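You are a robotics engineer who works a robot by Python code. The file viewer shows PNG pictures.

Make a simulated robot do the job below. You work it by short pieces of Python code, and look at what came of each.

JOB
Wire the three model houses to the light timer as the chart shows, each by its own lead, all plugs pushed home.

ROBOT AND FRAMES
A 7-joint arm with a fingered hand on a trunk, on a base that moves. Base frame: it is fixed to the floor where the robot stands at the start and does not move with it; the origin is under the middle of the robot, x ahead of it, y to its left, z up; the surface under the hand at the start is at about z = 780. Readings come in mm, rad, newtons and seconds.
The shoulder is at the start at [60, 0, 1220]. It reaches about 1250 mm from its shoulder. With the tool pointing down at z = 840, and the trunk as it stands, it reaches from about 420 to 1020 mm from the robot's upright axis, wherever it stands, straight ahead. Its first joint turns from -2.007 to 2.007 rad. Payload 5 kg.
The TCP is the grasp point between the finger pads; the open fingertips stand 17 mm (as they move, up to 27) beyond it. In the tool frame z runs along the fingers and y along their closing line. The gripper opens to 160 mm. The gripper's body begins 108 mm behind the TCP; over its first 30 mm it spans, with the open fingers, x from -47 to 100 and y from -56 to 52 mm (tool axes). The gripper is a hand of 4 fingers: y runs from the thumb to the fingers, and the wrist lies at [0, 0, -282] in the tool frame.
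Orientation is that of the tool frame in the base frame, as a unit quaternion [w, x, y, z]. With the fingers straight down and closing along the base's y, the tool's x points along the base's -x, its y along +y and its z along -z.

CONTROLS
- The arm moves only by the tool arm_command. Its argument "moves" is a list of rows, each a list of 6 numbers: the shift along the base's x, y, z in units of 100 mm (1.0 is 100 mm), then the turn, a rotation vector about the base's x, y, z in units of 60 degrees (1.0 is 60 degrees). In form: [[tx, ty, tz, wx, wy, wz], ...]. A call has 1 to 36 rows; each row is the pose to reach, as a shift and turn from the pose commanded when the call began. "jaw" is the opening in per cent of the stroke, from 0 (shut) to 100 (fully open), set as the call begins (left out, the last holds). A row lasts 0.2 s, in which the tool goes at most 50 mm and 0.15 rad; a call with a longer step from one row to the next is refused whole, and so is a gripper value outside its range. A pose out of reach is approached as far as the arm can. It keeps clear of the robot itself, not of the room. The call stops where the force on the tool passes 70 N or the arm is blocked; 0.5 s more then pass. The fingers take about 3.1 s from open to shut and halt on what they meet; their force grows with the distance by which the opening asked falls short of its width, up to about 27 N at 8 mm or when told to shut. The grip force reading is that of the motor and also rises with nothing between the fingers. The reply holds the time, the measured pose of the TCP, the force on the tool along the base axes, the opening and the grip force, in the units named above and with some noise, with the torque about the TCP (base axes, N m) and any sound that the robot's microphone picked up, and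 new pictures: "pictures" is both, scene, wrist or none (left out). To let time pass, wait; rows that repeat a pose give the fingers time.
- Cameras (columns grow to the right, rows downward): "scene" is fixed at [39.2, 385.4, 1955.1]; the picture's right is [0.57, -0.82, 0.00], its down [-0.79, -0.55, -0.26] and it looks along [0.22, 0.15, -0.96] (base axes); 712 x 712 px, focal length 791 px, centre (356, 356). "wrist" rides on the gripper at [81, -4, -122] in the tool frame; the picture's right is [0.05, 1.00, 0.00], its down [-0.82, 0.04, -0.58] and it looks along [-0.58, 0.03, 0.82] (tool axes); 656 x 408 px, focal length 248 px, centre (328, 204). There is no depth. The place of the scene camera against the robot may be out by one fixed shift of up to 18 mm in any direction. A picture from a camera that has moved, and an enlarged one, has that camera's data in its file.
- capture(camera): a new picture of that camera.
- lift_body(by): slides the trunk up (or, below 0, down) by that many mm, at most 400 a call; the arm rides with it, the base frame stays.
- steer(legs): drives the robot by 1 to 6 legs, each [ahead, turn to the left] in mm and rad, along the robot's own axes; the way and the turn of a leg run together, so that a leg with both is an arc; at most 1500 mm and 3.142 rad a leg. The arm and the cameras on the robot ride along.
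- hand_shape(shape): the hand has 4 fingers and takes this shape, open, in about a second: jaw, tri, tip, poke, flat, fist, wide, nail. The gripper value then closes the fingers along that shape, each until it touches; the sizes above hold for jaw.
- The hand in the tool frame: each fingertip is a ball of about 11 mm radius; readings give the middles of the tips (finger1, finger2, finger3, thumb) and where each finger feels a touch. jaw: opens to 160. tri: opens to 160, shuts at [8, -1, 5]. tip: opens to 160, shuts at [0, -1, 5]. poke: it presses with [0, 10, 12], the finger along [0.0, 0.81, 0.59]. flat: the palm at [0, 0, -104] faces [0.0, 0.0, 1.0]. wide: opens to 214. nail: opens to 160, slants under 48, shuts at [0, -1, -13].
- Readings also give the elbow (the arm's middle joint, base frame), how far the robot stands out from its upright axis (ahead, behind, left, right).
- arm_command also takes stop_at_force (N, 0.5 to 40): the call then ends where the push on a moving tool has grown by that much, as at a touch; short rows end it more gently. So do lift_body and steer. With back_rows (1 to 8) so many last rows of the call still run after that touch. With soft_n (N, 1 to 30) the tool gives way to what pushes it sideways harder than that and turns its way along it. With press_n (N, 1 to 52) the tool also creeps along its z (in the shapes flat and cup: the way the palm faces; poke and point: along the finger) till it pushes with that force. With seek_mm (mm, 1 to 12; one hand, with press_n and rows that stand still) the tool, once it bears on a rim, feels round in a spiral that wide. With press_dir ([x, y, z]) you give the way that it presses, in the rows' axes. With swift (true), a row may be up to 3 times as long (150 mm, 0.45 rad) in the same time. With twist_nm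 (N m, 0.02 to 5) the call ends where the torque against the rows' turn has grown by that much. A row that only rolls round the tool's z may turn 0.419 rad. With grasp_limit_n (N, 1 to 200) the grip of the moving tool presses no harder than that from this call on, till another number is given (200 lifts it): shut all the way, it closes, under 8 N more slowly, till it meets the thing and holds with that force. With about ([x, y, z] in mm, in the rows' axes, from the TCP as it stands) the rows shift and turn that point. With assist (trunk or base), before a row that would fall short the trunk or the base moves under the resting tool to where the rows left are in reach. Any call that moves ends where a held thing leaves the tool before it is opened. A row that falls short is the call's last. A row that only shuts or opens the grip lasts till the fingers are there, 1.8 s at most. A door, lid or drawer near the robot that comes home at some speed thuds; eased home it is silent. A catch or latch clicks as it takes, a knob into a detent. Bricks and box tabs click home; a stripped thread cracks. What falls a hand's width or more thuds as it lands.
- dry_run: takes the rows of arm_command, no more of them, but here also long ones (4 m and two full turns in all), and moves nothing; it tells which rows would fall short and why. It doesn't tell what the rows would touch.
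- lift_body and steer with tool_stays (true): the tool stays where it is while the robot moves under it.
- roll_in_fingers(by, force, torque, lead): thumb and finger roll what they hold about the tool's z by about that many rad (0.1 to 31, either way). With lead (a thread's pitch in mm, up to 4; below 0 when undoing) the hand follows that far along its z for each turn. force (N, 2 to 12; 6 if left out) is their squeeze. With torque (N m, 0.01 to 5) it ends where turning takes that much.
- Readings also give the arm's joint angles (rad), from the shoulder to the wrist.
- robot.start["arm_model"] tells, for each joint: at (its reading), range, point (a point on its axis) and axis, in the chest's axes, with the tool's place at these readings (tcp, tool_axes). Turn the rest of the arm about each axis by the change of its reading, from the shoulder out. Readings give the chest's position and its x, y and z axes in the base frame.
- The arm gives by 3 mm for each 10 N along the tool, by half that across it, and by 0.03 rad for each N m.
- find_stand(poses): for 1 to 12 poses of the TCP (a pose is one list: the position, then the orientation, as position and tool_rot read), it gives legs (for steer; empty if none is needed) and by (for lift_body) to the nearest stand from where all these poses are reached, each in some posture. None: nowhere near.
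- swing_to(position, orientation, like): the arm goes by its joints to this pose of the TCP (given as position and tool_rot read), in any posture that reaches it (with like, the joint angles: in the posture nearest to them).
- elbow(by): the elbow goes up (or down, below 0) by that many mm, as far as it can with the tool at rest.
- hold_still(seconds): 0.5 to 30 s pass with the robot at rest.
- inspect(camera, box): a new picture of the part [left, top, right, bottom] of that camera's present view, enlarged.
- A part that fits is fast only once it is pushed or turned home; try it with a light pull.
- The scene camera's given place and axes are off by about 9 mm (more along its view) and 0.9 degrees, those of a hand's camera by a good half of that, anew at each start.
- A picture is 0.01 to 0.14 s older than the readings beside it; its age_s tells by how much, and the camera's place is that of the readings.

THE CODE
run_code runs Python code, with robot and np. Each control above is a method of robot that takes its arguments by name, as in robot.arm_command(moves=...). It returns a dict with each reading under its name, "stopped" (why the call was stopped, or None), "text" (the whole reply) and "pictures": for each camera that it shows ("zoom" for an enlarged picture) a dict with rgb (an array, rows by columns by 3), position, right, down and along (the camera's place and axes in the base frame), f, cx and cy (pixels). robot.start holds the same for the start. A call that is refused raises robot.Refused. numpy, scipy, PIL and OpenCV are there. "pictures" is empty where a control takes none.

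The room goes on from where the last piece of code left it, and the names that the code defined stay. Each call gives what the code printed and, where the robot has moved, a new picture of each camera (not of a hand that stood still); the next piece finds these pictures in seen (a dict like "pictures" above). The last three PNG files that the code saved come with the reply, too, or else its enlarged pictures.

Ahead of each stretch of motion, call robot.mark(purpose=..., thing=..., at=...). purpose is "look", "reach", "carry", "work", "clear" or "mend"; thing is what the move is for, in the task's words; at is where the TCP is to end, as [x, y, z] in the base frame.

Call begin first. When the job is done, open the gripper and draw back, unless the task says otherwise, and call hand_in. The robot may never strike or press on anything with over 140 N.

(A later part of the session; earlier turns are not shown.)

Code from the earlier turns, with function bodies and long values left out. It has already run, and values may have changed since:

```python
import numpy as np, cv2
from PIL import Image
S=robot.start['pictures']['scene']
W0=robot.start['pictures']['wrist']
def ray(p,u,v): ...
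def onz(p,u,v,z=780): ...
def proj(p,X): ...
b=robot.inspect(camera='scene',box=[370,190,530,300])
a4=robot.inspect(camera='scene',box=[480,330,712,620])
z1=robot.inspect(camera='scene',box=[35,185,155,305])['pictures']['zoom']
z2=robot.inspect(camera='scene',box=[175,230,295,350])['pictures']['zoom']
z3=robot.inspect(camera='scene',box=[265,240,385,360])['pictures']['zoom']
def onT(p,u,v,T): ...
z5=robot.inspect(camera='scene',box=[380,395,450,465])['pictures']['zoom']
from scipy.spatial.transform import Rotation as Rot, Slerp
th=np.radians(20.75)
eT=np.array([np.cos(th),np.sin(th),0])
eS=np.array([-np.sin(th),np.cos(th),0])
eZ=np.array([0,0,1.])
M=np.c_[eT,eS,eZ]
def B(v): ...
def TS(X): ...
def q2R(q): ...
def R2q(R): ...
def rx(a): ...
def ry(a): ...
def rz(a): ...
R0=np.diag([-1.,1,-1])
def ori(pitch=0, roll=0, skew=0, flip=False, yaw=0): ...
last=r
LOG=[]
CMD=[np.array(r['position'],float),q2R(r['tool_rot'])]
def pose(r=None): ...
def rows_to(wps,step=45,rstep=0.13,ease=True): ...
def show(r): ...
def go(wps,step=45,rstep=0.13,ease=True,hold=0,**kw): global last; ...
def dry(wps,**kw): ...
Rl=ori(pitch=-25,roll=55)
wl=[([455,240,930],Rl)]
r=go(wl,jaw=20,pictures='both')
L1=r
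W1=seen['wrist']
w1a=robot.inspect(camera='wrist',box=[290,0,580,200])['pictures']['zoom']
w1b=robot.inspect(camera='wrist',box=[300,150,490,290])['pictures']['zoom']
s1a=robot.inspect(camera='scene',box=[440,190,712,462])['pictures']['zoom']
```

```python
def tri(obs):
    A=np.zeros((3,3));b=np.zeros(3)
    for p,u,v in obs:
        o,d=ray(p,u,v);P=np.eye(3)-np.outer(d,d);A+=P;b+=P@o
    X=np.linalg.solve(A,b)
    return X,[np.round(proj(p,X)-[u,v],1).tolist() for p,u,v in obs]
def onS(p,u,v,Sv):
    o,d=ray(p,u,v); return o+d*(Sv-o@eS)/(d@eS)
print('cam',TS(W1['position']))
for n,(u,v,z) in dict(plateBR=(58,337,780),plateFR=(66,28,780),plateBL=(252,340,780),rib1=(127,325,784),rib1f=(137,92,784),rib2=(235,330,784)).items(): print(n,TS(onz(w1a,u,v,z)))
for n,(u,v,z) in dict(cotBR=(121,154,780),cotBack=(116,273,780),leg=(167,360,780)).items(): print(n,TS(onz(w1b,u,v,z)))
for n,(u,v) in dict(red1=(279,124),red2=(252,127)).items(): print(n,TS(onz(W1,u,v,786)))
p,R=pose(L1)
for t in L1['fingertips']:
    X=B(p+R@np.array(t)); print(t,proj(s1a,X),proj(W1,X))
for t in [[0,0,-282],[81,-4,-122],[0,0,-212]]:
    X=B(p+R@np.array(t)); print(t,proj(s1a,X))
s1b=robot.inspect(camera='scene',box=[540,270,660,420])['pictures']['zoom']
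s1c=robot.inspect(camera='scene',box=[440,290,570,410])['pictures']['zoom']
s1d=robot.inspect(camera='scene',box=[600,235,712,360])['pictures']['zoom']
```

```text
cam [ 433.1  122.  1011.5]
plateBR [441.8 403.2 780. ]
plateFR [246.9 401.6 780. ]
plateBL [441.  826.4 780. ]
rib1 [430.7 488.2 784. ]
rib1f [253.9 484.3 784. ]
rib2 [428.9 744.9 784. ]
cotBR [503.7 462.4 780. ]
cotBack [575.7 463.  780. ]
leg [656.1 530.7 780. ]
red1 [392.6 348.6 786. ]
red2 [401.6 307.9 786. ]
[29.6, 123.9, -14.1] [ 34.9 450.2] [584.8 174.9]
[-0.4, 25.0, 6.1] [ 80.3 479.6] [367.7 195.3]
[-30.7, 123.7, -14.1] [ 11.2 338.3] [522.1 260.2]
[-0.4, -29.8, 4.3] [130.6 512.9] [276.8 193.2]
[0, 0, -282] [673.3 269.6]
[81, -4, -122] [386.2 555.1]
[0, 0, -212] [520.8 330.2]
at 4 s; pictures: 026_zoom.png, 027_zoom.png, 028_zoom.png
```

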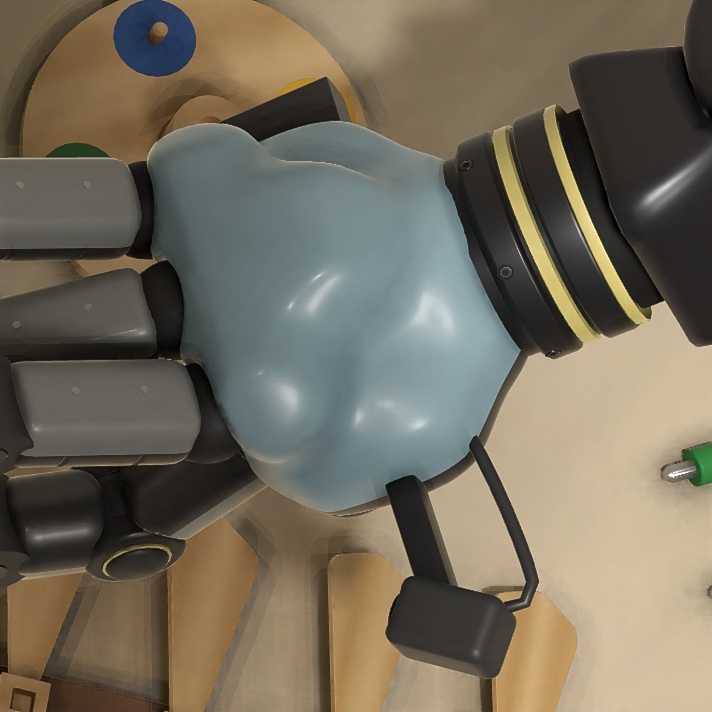

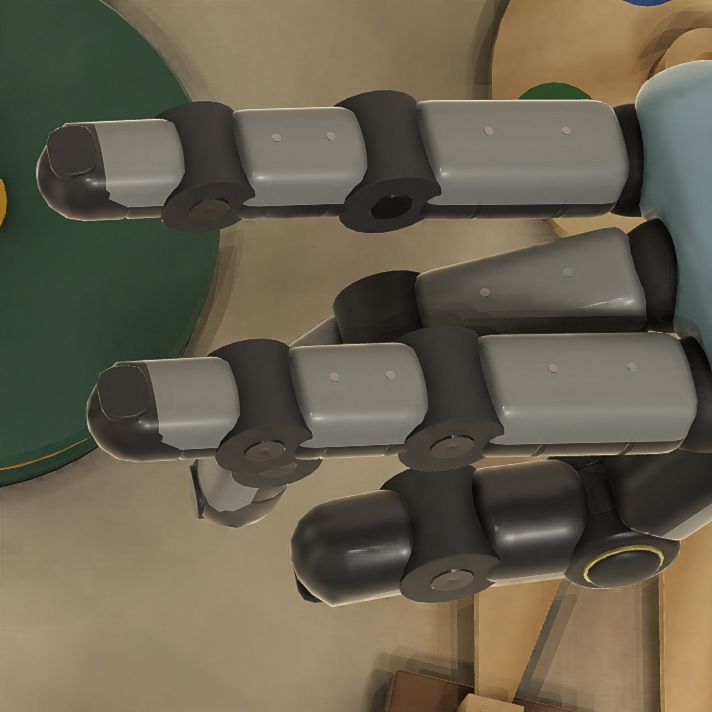

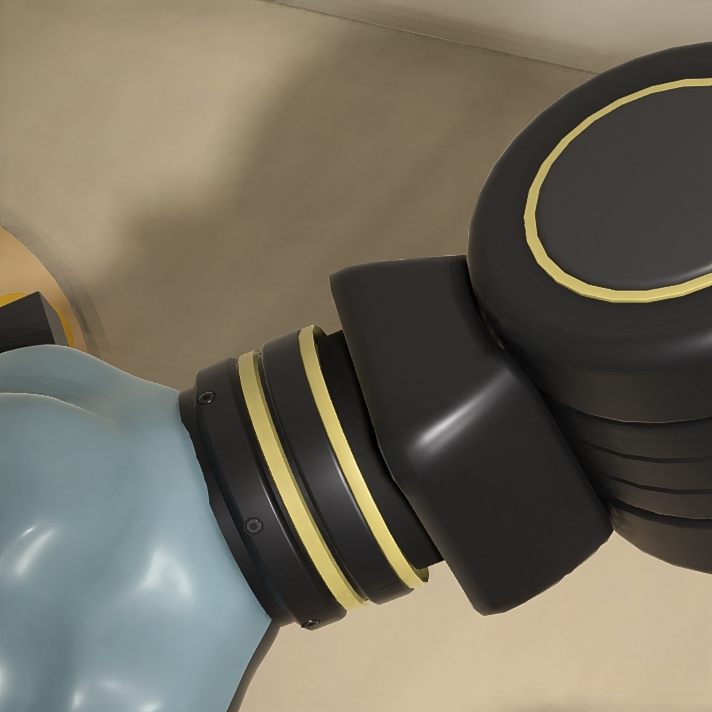

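```python
VIEW={}
def zoom(name,cam,box,grid=False):
    r=robot.inspect(camera=cam,box=[int(round(b)) for b in box]); p=r['pictures']['zoom']; p['cam']=cam
    p['pos']=np.array(last['position'],float); p['R']=q2R(last['tool_rot']); VIEW[name]=p; return p
def sheet(fn,names,cols=1,scale=1,gain=1.0):
    ims=[]
    for n in names:
        im=np.clip(VIEW[n]['rgb'].astype(float)*gain,0,255).astype(np.uint8)
        if scale!=1: im=cv2.resize(im,None,fx=scale,fy=scale,interpolation=cv2.INTER_CUBIC)
        ims.append(im)
    while len(ims)%cols: ims.append(np.zeros_like(ims[0]))
    Image.fromarray(np.vstack([np.hstack(ims[i:i+cols]) for i in range(0,len(ims),cols)])).save(fn)
def wz(name,u,v,k=6):
    w,h=656/k,408/k; u=np.clip(u,w/2,656-w/2); v=np.clip(v,h/2,408-h/2)
    return zoom(name,'wrist',[u-w/2,v-h/2,u+w/2,v+h/2])
def sz(name,u,v,k=6):
    w=712/k; u=np.clip(u,w/2,712-w/2); v=np.clip(v,w/2,712-w/2)
    return zoom(name,'scene',[u-w/2,v-w/2,u+w/2,v+w/2])
def meanpose(n=12):
    rs=[robot.capture(camera='wrist') for i in range(n)]
    print(rs[0].keys())
    return rs
rs=meanpose(3)
for x in rs: print(x.get('position'),x.get('tool_rot'),x['pictures']['wrist']['position'].tolist(),x['pictures']['wrist']['along'].tolist())
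wz('a_red',275,135); wz('a_hub',165,62,4); wz('a_blade',90,172); wz('a_pin',305,250); wz('a_top',520,130); wz('a_spire',450,205); wz('a_th',275,200); wz('a_f2',375,200); wz('a_corner',330,30)
sheet('s1.png',['a_red','a_hub']); sheet('s2.png',['a_blade','a_pin']); sheet('s3.png',['a_top','a_spire'])
```

```text
dict_keys(['stopped', 'text', 'taken', 'pictures'])
None None [361.8, 267.5, 1011.5] [-0.1301, 0.8314, -0.5403]
None None [361.8, 267.5, 1011.5] [-0.1301, 0.8314, -0.5403]
None None [361.8, 267.5, 1011.5] [-0.1301, 0.8314, -0.5403]
at 4 s; pictures: s1.png, s2.png, s3.png
```

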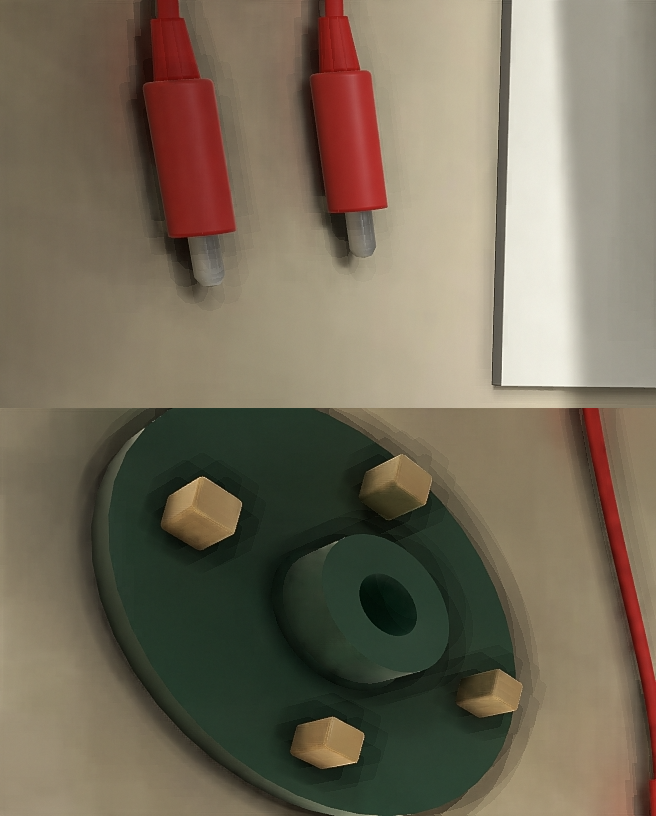

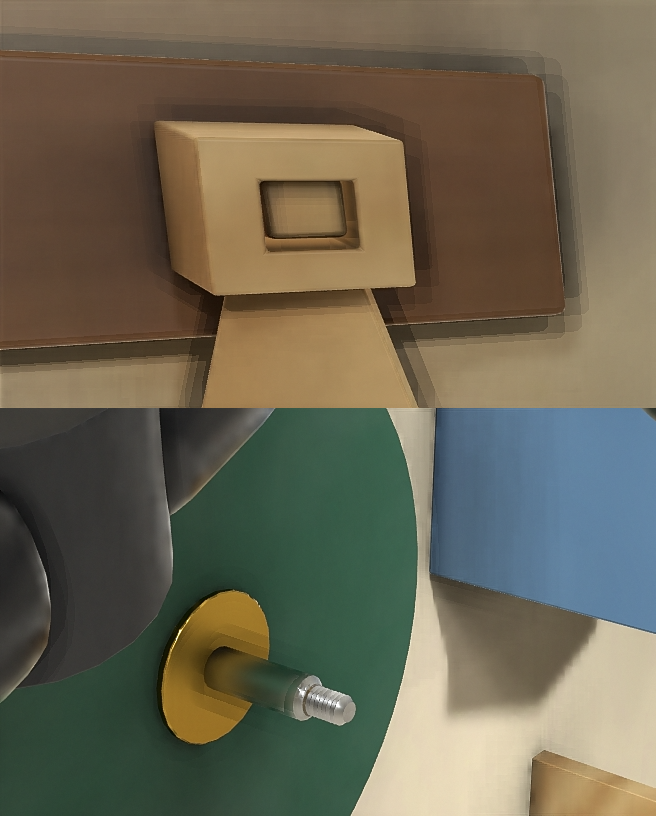

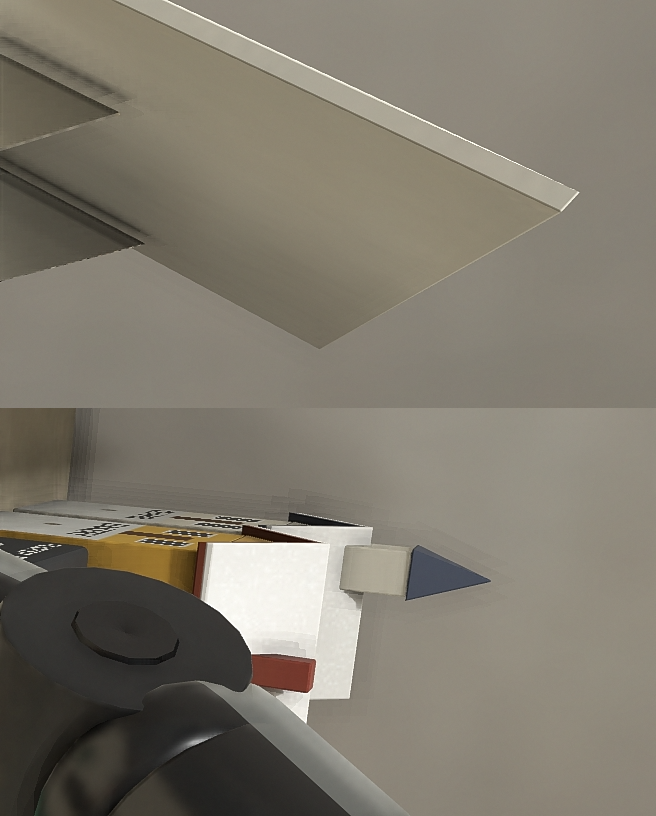

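```python
sz('s_red',415,425); sz('s_hub',477,464); sz('s_pin',430,320); sz('s_corner',355,375); sz('s_cornerL',60,290); sz('s_blade',530,410)
w=[([488,335,897],ori(pitch=-5,roll=60))]
print(dry(w))
robot.mark(purpose='look',thing='sockets of the houses and the timer',at=B(w[0][0]).round().tolist())
r=go(w,step=35,hold=1,pictures='both'); L2=r
```

```text
every row is in reach
fingertips at the last pose, as now bent (base frame): [[293.0, 520.0, 1012.0], [330.0, 502.0, 915.0], [347.0, 546.0, 1010.0], [341.0, 475.0, 869.0]]
t 5.7 TS [486.4 335.3 896.3] F [0.  0.4 0.6] tq [-0.01, 0.01, 0.0] open 32.0 ff 0.0 stop None
    {'fingertips': [[30.2, 125.1, -14.7], [-0.3, 25.8, 6.5], [-30.1, 124.4, -14.7], [0.7, -29.4, 4.1]], 'joint angles': [0.297, 1.389, 1.012, 2.227, 0.096, 0.086, -1.876], 'elbow': [543.2, -114.1, 1287.3], "joints allow a turn about the tool's z of": [6.109, -2.443]}
at 6 s; pictures: scene, wrist, 044_zoom.png, 045_zoom.png, 046_zoom.png
```

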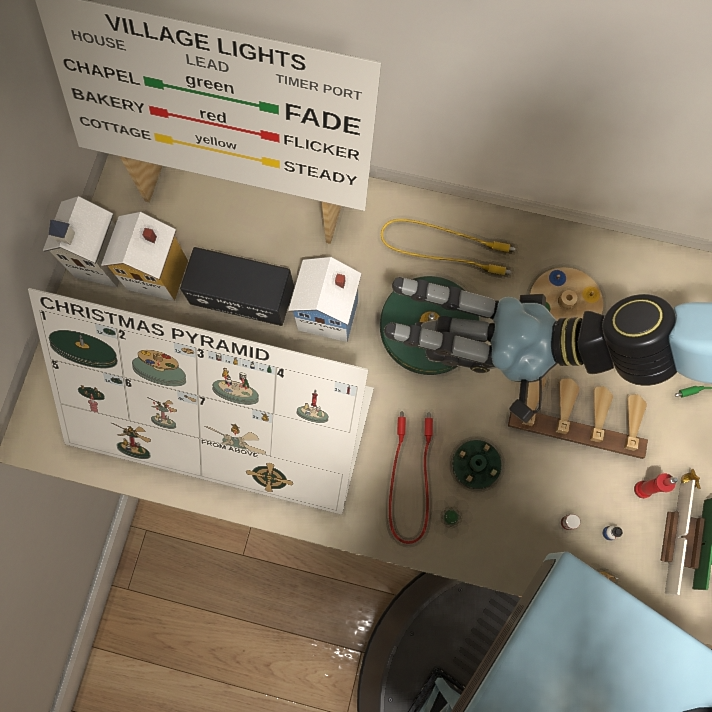

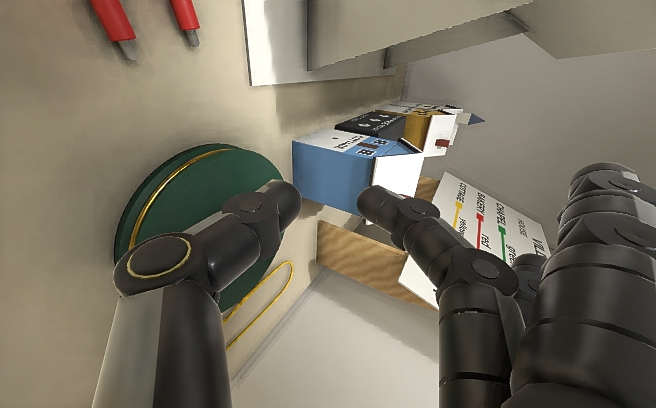

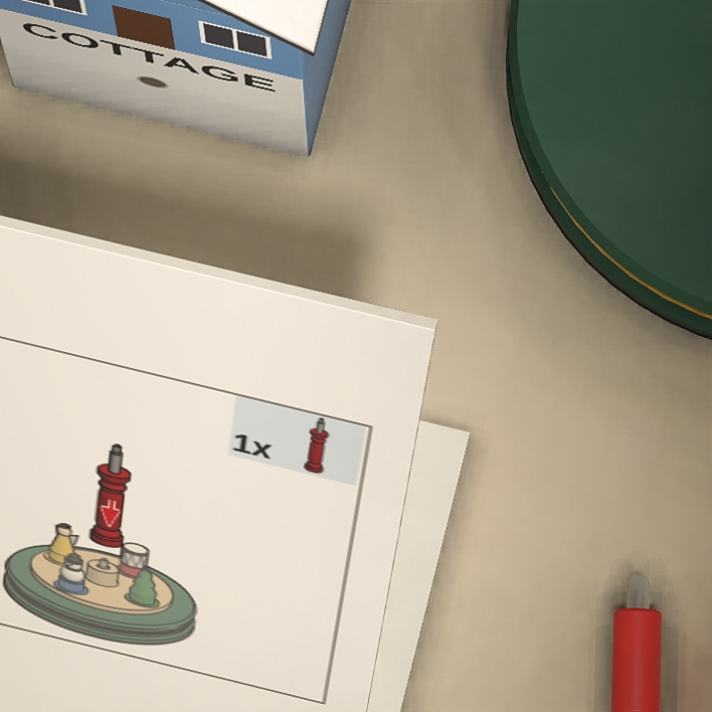

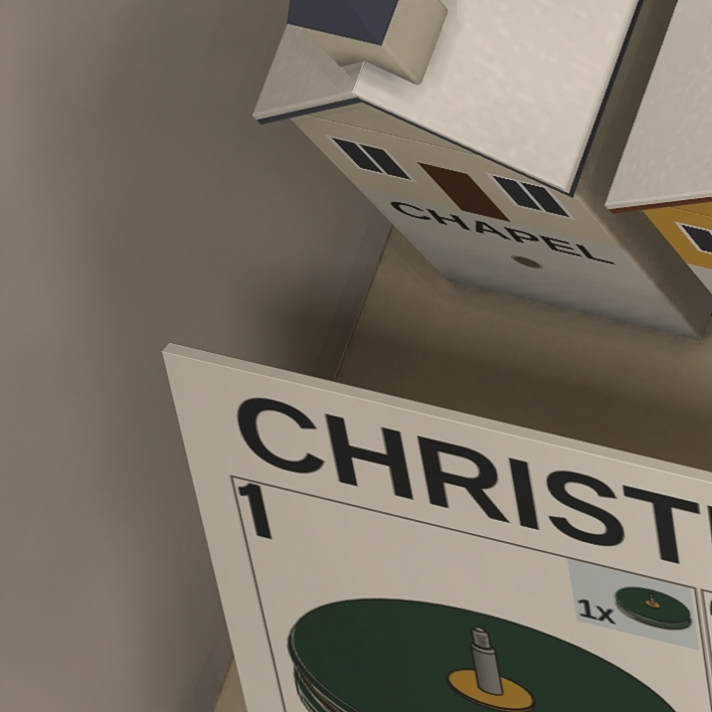

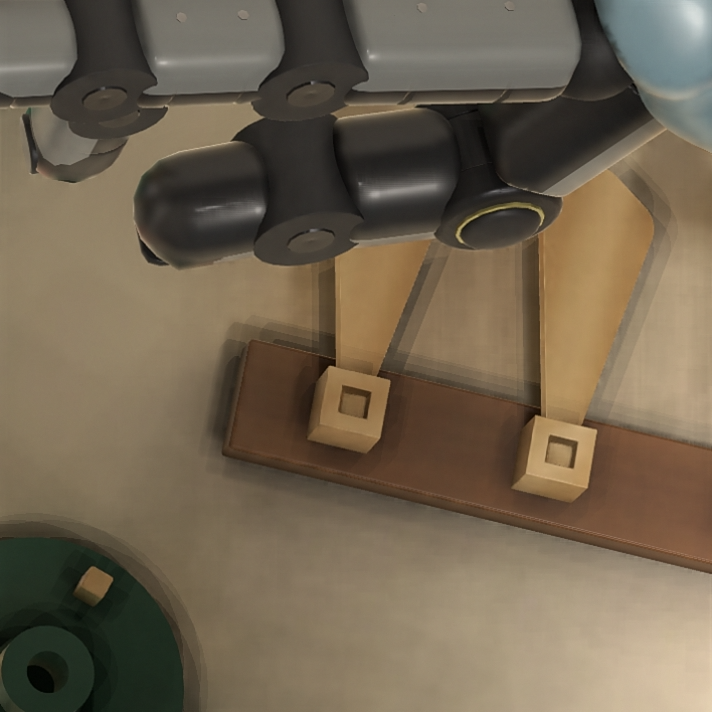

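```python
wz('b_cot',340,150); wz('b_tim',390,122); wz('b_far',440,122); wz('b_red',160,35); wz('b_plate',285,65); wz('b_rib',400,50); wz('b_top',560,35,4); wz('b_th',280,200); wz('b_f2',375,200); wz('b_leg',335,240); wz('b_f1',590,185); wz('b_f3',530,260)
sz('sb_hand',530,345); sz('sb_fing',435,315); sz('sb_wrist',630,340)
sheet('s1.png',['b_cot','b_tim'],scale=1.5); sheet('s2.png',['b_far','b_red'],scale=1.5); sheet('s3.png',['b_plate','b_rib','b_top','b_leg'],cols=2)
```

```text
at 6 s; pictures: s1.png, s2.png, s3.png
```

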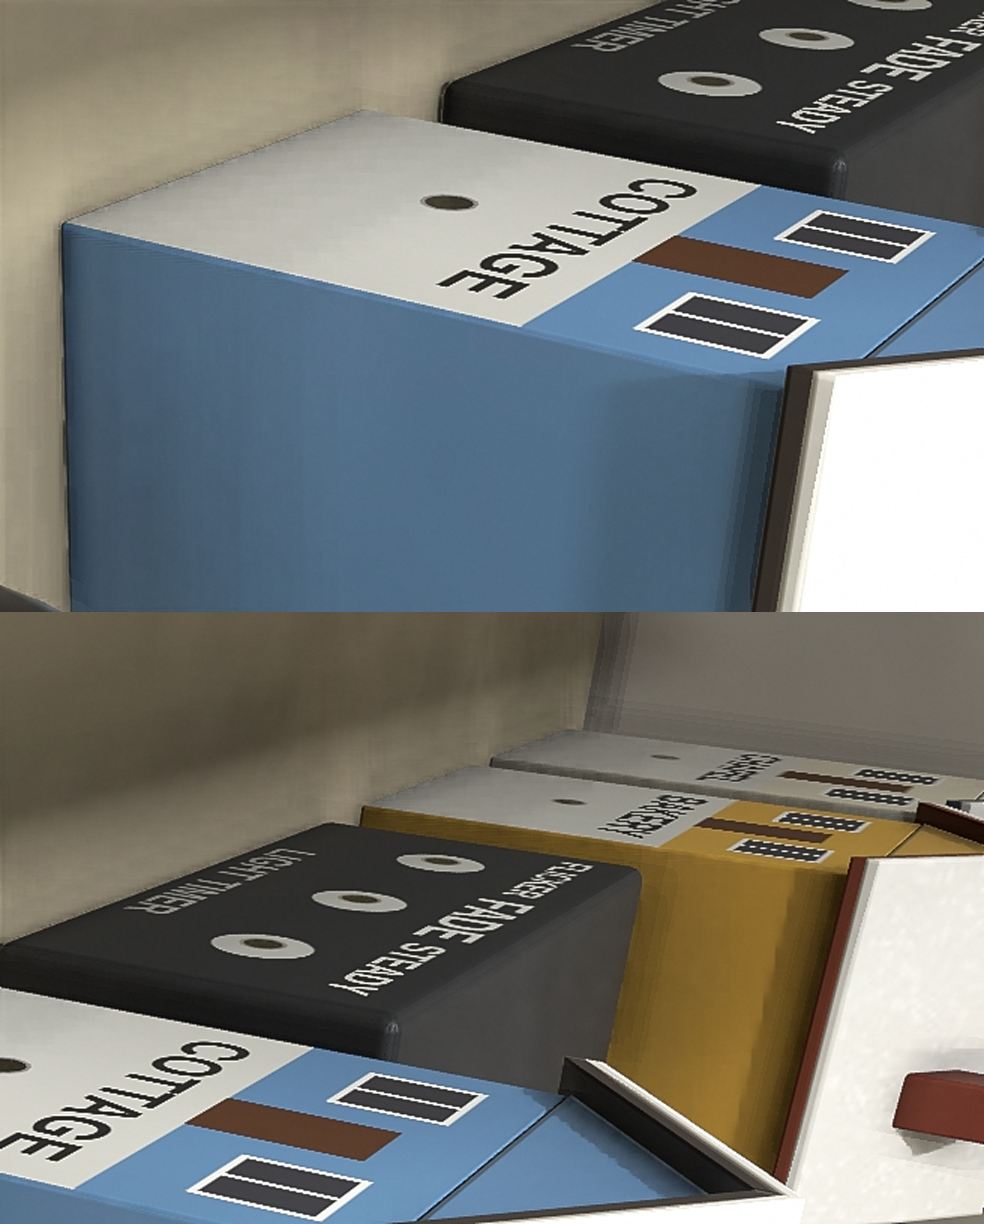

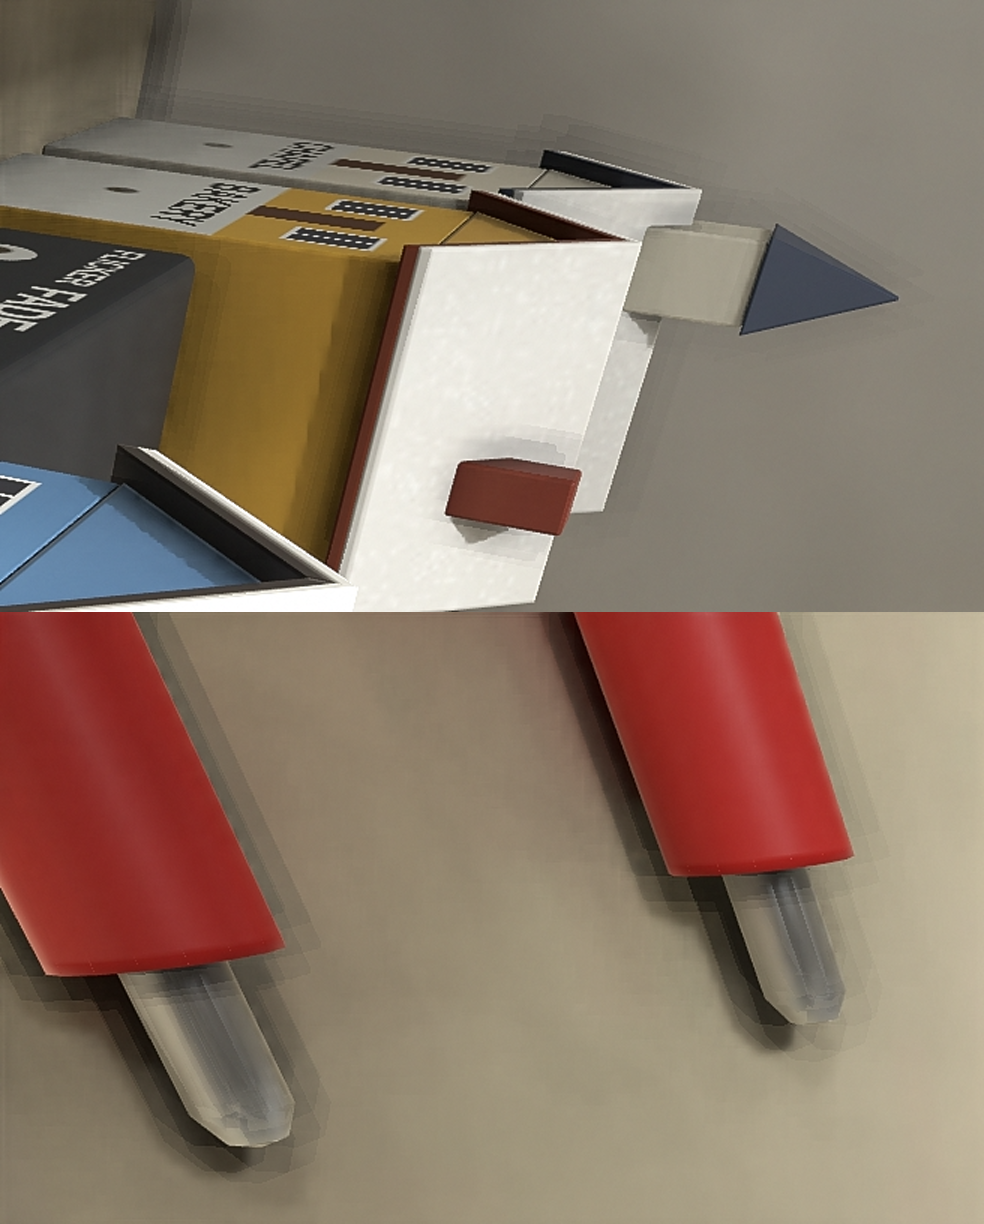

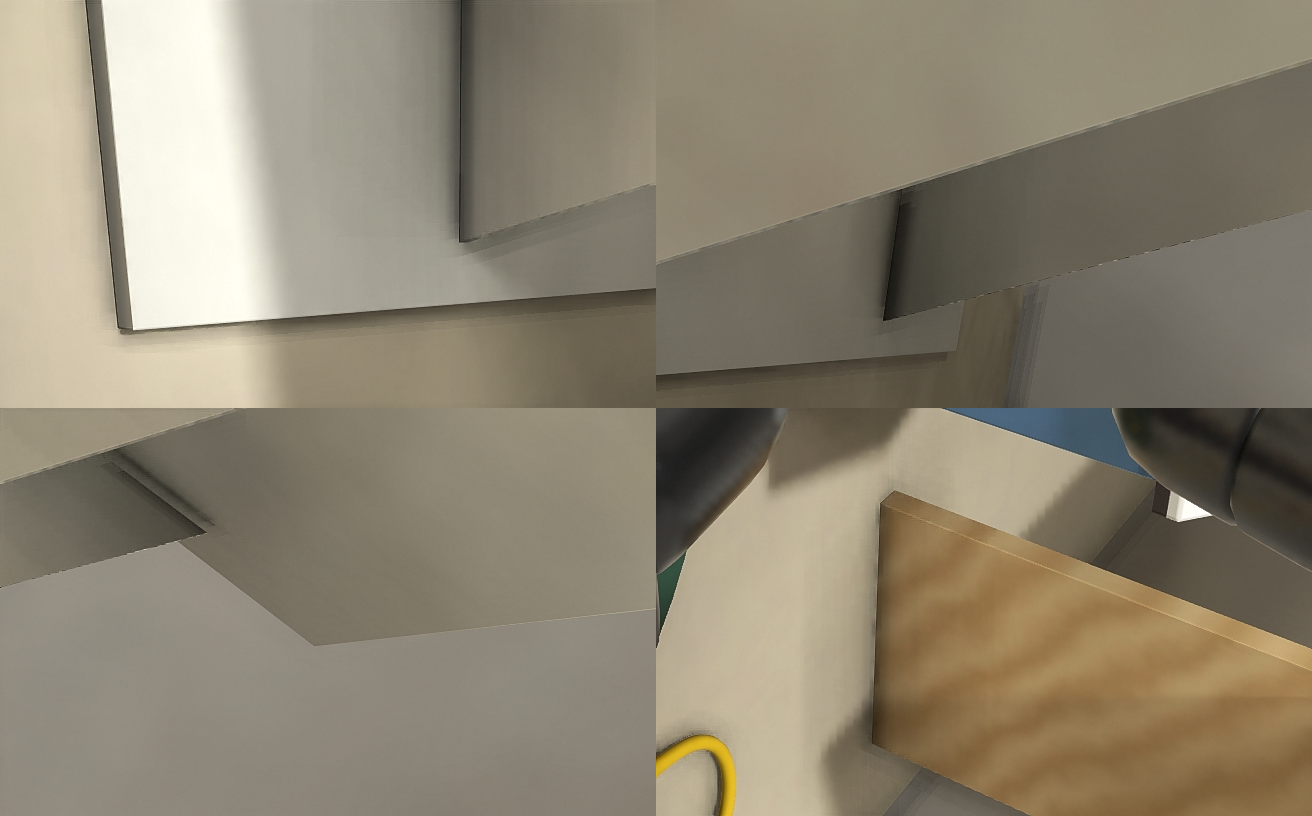

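```python
sheet('s1.png',['s_hub','s_pin'],cols=2); sheet('s2.png',['b_th','b_f2','b_f1','b_f3'],cols=2,gain=1.8); sheet('s3.png',['sb_fing','sb_hand'],cols=2,gain=1.3)
```

```text
at 6 s; pictures: s1.png, s2.png, s3.png
```

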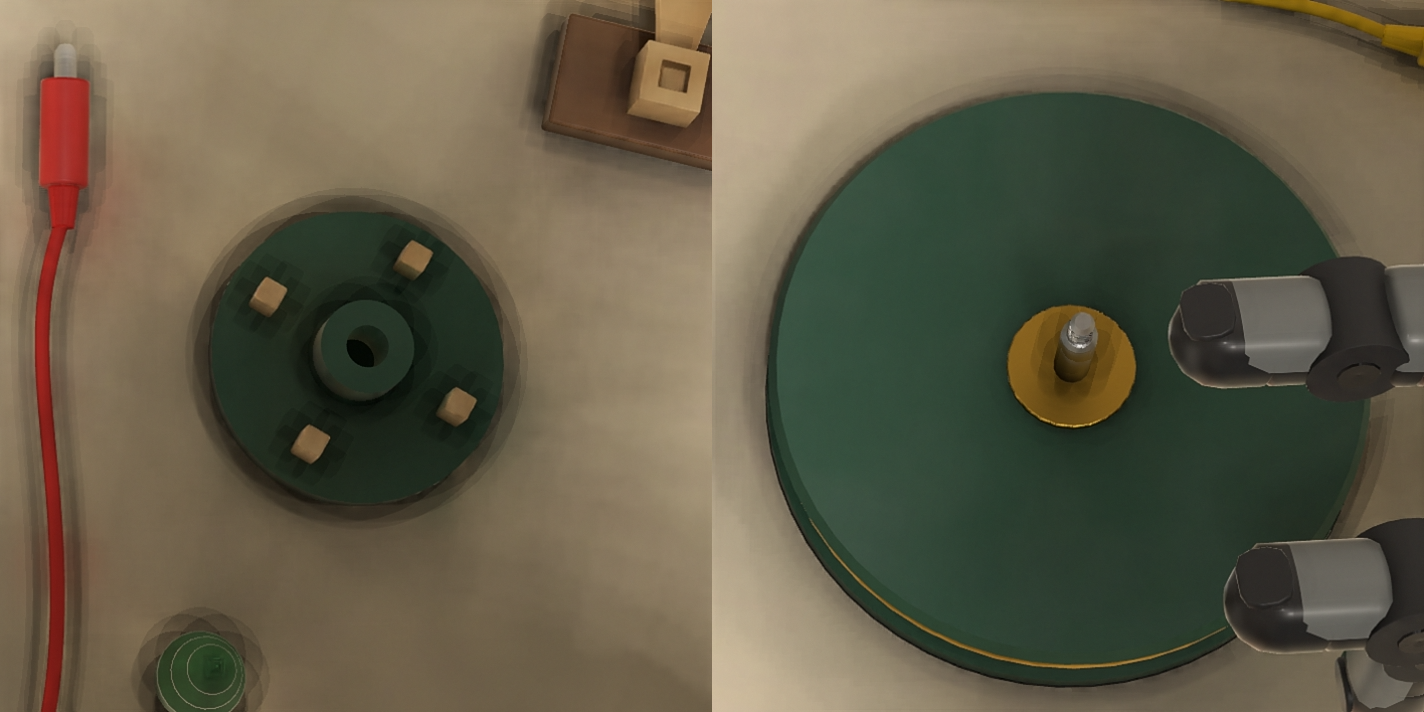

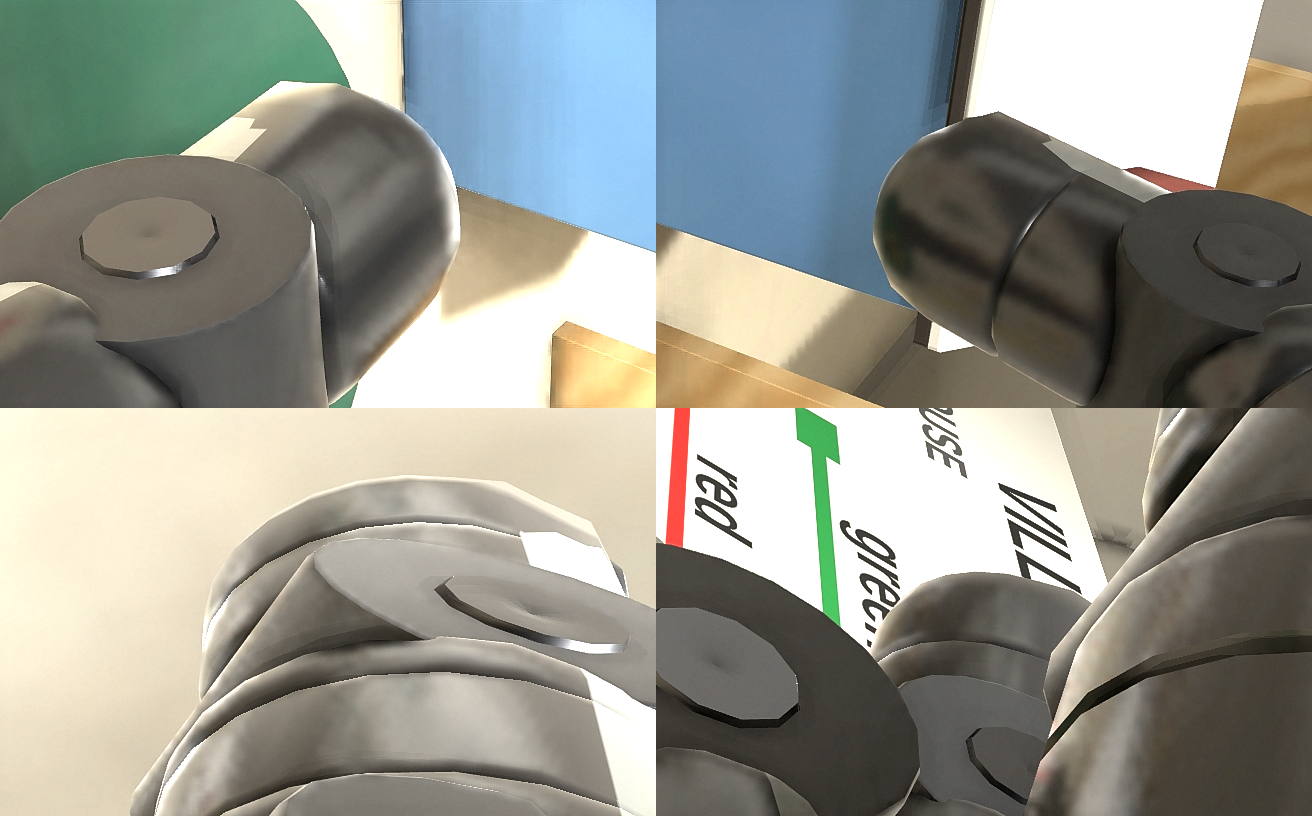

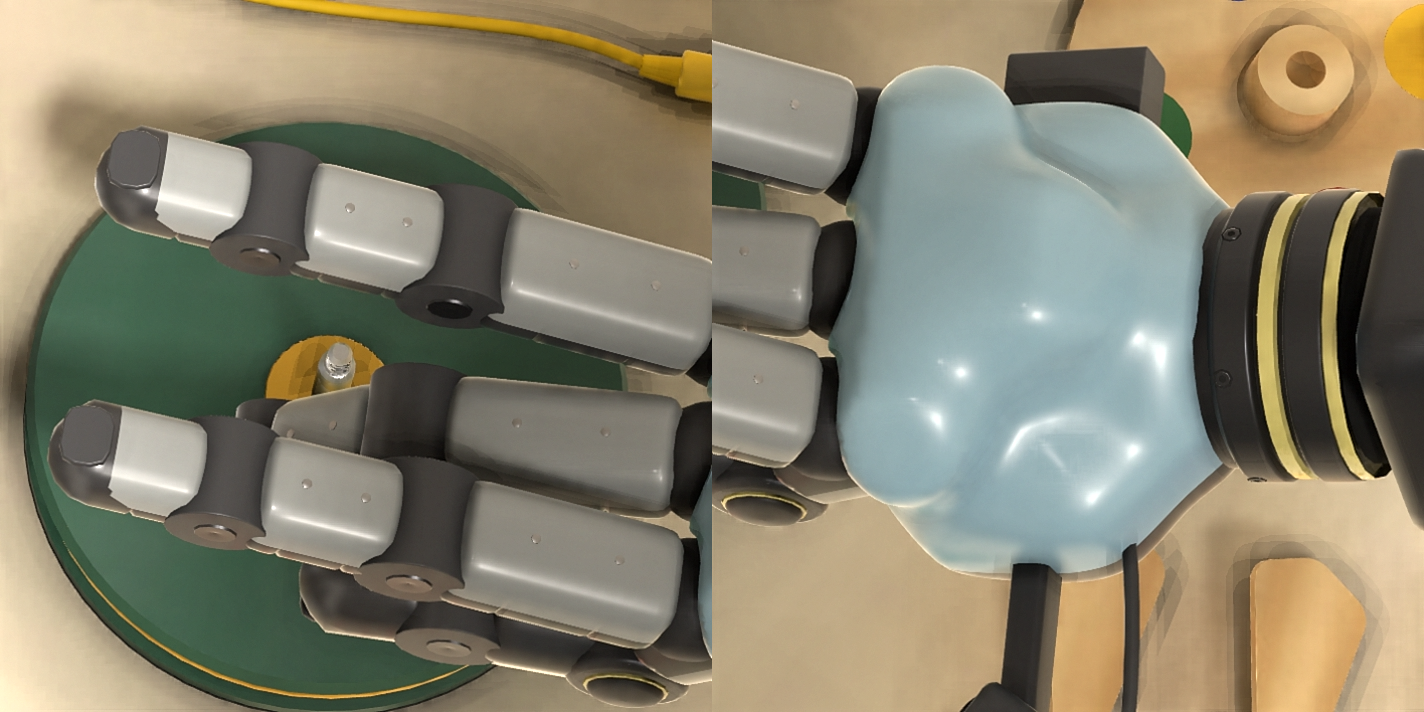

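```python
from scipy.optimize import least_squares
def camR(p): 
    A=np.c_[p['right'],p['down'],p['along']]; U,_,Vt=np.linalg.svd(A); return U@Vt
ms=[];ps_=[]
for p,rr in ((W0,robot.start),(W1,L1),(VIEW['b_cot'],L2)):
    Rt=q2R(rr['tool_rot']); ms.append(Rt.T@camR(p)); ps_.append(Rt.T@(np.array(p['position'])-rr['position']))
Rm=Rot.from_matrix(ms).mean().as_matrix(); pm=np.mean(ps_,0)
print(np.round(Rm,4).tolist(),[x.round(2).tolist() for x in ps_],[np.degrees(Rot.from_matrix(m@Rm.T).as_rotvec()).round(2).tolist() for m in ms])
def toolpose(p):
    Rt=camR(p)@Rm.T; return np.array(p['position'])-Rt@pm, Rt
for n,p,c_ in (('z1',z1,'scene'),('z2',z2,'scene'),('z3',z3,'scene'),('z5',z5,'scene'),('S',S,'scene'),('y',b['pictures']['zoom'],'scene'),('g',a4['pictures']['zoom'],'scene'),('W0',W0,'wrist'),('w1a',w1a,'wrist'),('w1b',w1b,'wrist'),('s1b',s1b,'scene'),('s1a',s1a,'scene'),('s1c',s1c,'scene'),('s1d',s1d,'scene')):
    p['cam']=c_; VIEW[n]=p
def cen(n,u,v,rad=(14,8),dark=True):
    g=VIEW[n]['rgb'].astype(float).mean(2); u0,v0=int(u),int(v)
    w=g[v0-rad[1]:v0+rad[1]+1,u0-rad[0]:u0+rad[0]+1]
    w=w if not dark else -w
    t=(np.percentile(w,95)+np.percentile(w,25))/2; m=(w>t).astype(np.uint8)
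    nl,lab,st,ce=cv2.connectedComponentsWithStats(m)
    k=1+np.argmin([np.hypot(*(ce[i]-rad))+1000*(st[i,4]<5) for i in range(1,nl)])
    cs,_=cv2.findContours((lab==k).astype(np.uint8),cv2.RETR_EXTERNAL,cv2.CHAIN_APPROX_NONE); f=np.zeros_like(m); cv2.drawContours(f,cs,-1,1,-1)
    yy,xx=np.nonzero(f); o=(xx.mean()+u0-rad[0]+.5,yy.mean()+v0-rad[1]+.5); print(n,(round(u,1),round(v,1)),np.round(o,1),st[k,2:4]); return (n,*o)
def k15(n,u,v): return (n,u/1.5,(v%612)/1.5)
OBS={
'cottage':[cen('z3',334,532,(22,12)),cen('b_cot',299,135,(24,10))],
'steady':[cen('z2',514,506,(42,19),False),cen('b_tim',174.7,223,(42,12),False)],
'fade':[cen('z2',338,464,(42,18),False),cen('b_tim',239.7,193,(38,10),False)],
'flicker':[cen('z2',164,423,(42,19),False),cen('b_tim',292.7,167.7,(34,9),False)],
'bakery':[cen('z1',651,610,(22,12)),cen('b_tim',380,126.7,(16,6)),('a_spire',53,115.5)],
'chapel':[cen('z1',316,531,(22,11)),cen('b_tim',442.7,96.7,(14,5)),('a_spire',99,99)],
'cotBR':[('z3',488,604),k15('b_cot',62,223),('w1b',121,154)],
'cotBL':[('z3',197,536),k15('b_cot',361,110)],
'bandR':[('z3',481,528),k15('b_cot',521,325)],'bandL':[('z3',177,458),k15('b_cot',760,184)],
'plate':[('s_corner',469,432),('a_red',502,385),('b_plate',133,329)],
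'topR':[('s_corner',437,319),('a_top',561,211)],
'topL':[('s_cornerL',168,343),('a_top',320,348),('b_top',315,237)],
'spire':[('z1',93,206),('a_spire',491,172),k15('b_far',898,298)],
'discpin':[('s_pin',371,322),('a_pin',348,302),('sb_fing',339,354)],
'hub':[('s_hub',367,345),('a_hub',388,196)],
'blade':[('s_hub',675,77),('a_blade',311,215)],
'r1f':[('z5',221,223),('a_red',358,210),k15('b_red',762,866)],'r2f':[('z5',497,234),('a_red',202,235),k15('b_red',166,961)],
'r1b':[('z5',217,406),('a_red',341,72)],'r2b':[('z5',494,415),('a_red',179,81)],
'r1t':[('z5',221,163),('a_red',362,256),k15('b_red',810,1020)],'r2t':[('z5',498,175),('a_red',209,285),k15('b_red',255,1143)],
'rib1':[('b_plate',461,241),('w1a',127,325)],'rib2':[('b_rib',228,320),('w1a',235,330)],'rib2top':[('a_top',145,243),('b_top',206,124)],
'bakridge':[('z1',522,459),k15('b_far',640,242),('a_spire',330,136)],'chapridge':[('z1',147,365),k15('b_far',701,189),('a_spire',372,119)],'cotridge':[('z3',307,411),k15('b_far',357,588)],
'bakeave':[k15('b_far',404,246),('a_spire',199,134)],
'spireR':[('z1',173,316),k15('b_far',776,224),('a_spire',414,138)],'spireB':[('z1',205,229),k15('b_far',740,334),('a_spire',406,192)],
}
Image.fromarray(cv2.resize(W0['rgb'][0:100,370:656],None,fx=4,fy=4,interpolation=cv2.INTER_CUBIC)).save('s1.png')
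Image.fromarray(cv2.resize(S['rgb'][230:410,470:712],None,fx=4,fy=4,interpolation=cv2.INTER_CUBIC)).save('s2.png')
```

```text
[[0.0521, -0.8147, -0.5776], [0.9986, 0.0433, 0.0291], [0.0013, -0.5783, 0.8158]] [[83.14, -1.82, -122.54], [81.34, -3.32, -120.45], [81.61, -2.21, -121.75]] [[0.06, -0.07, -0.06], [-0.09, 0.06, 0.13], [0.02, 0.01, -0.07]]
z3 (334, 532) [334.  531.8] [27 10]
b_cot (299, 135) [299.5 135.1] [33 10]
z2 (514, 506) [514.5 505.9] [67 26]
b_tim (174.7, 223) [175.2 222.9] [69 16]
z2 (338, 464) [338.8 464.4] [66 27]
b_tim (239.7, 193) [239.7 192.8] [63 14]
z2 (164, 423) [164.1 423. ] [66 28]
b_tim (292.7, 167.7) [294.  167.6] [58 12]
z1 (651, 610) [651.5 610.1] [27 12]
b_tim (380, 126.7) [379.4 126.7] [21  4]
z1 (316, 531) [316.2 530.7] [27 12]
b_tim (442.7, 96.7) [442.6  96.8] [19  3]
at 6 s; pictures: s1.png, s2.png
```

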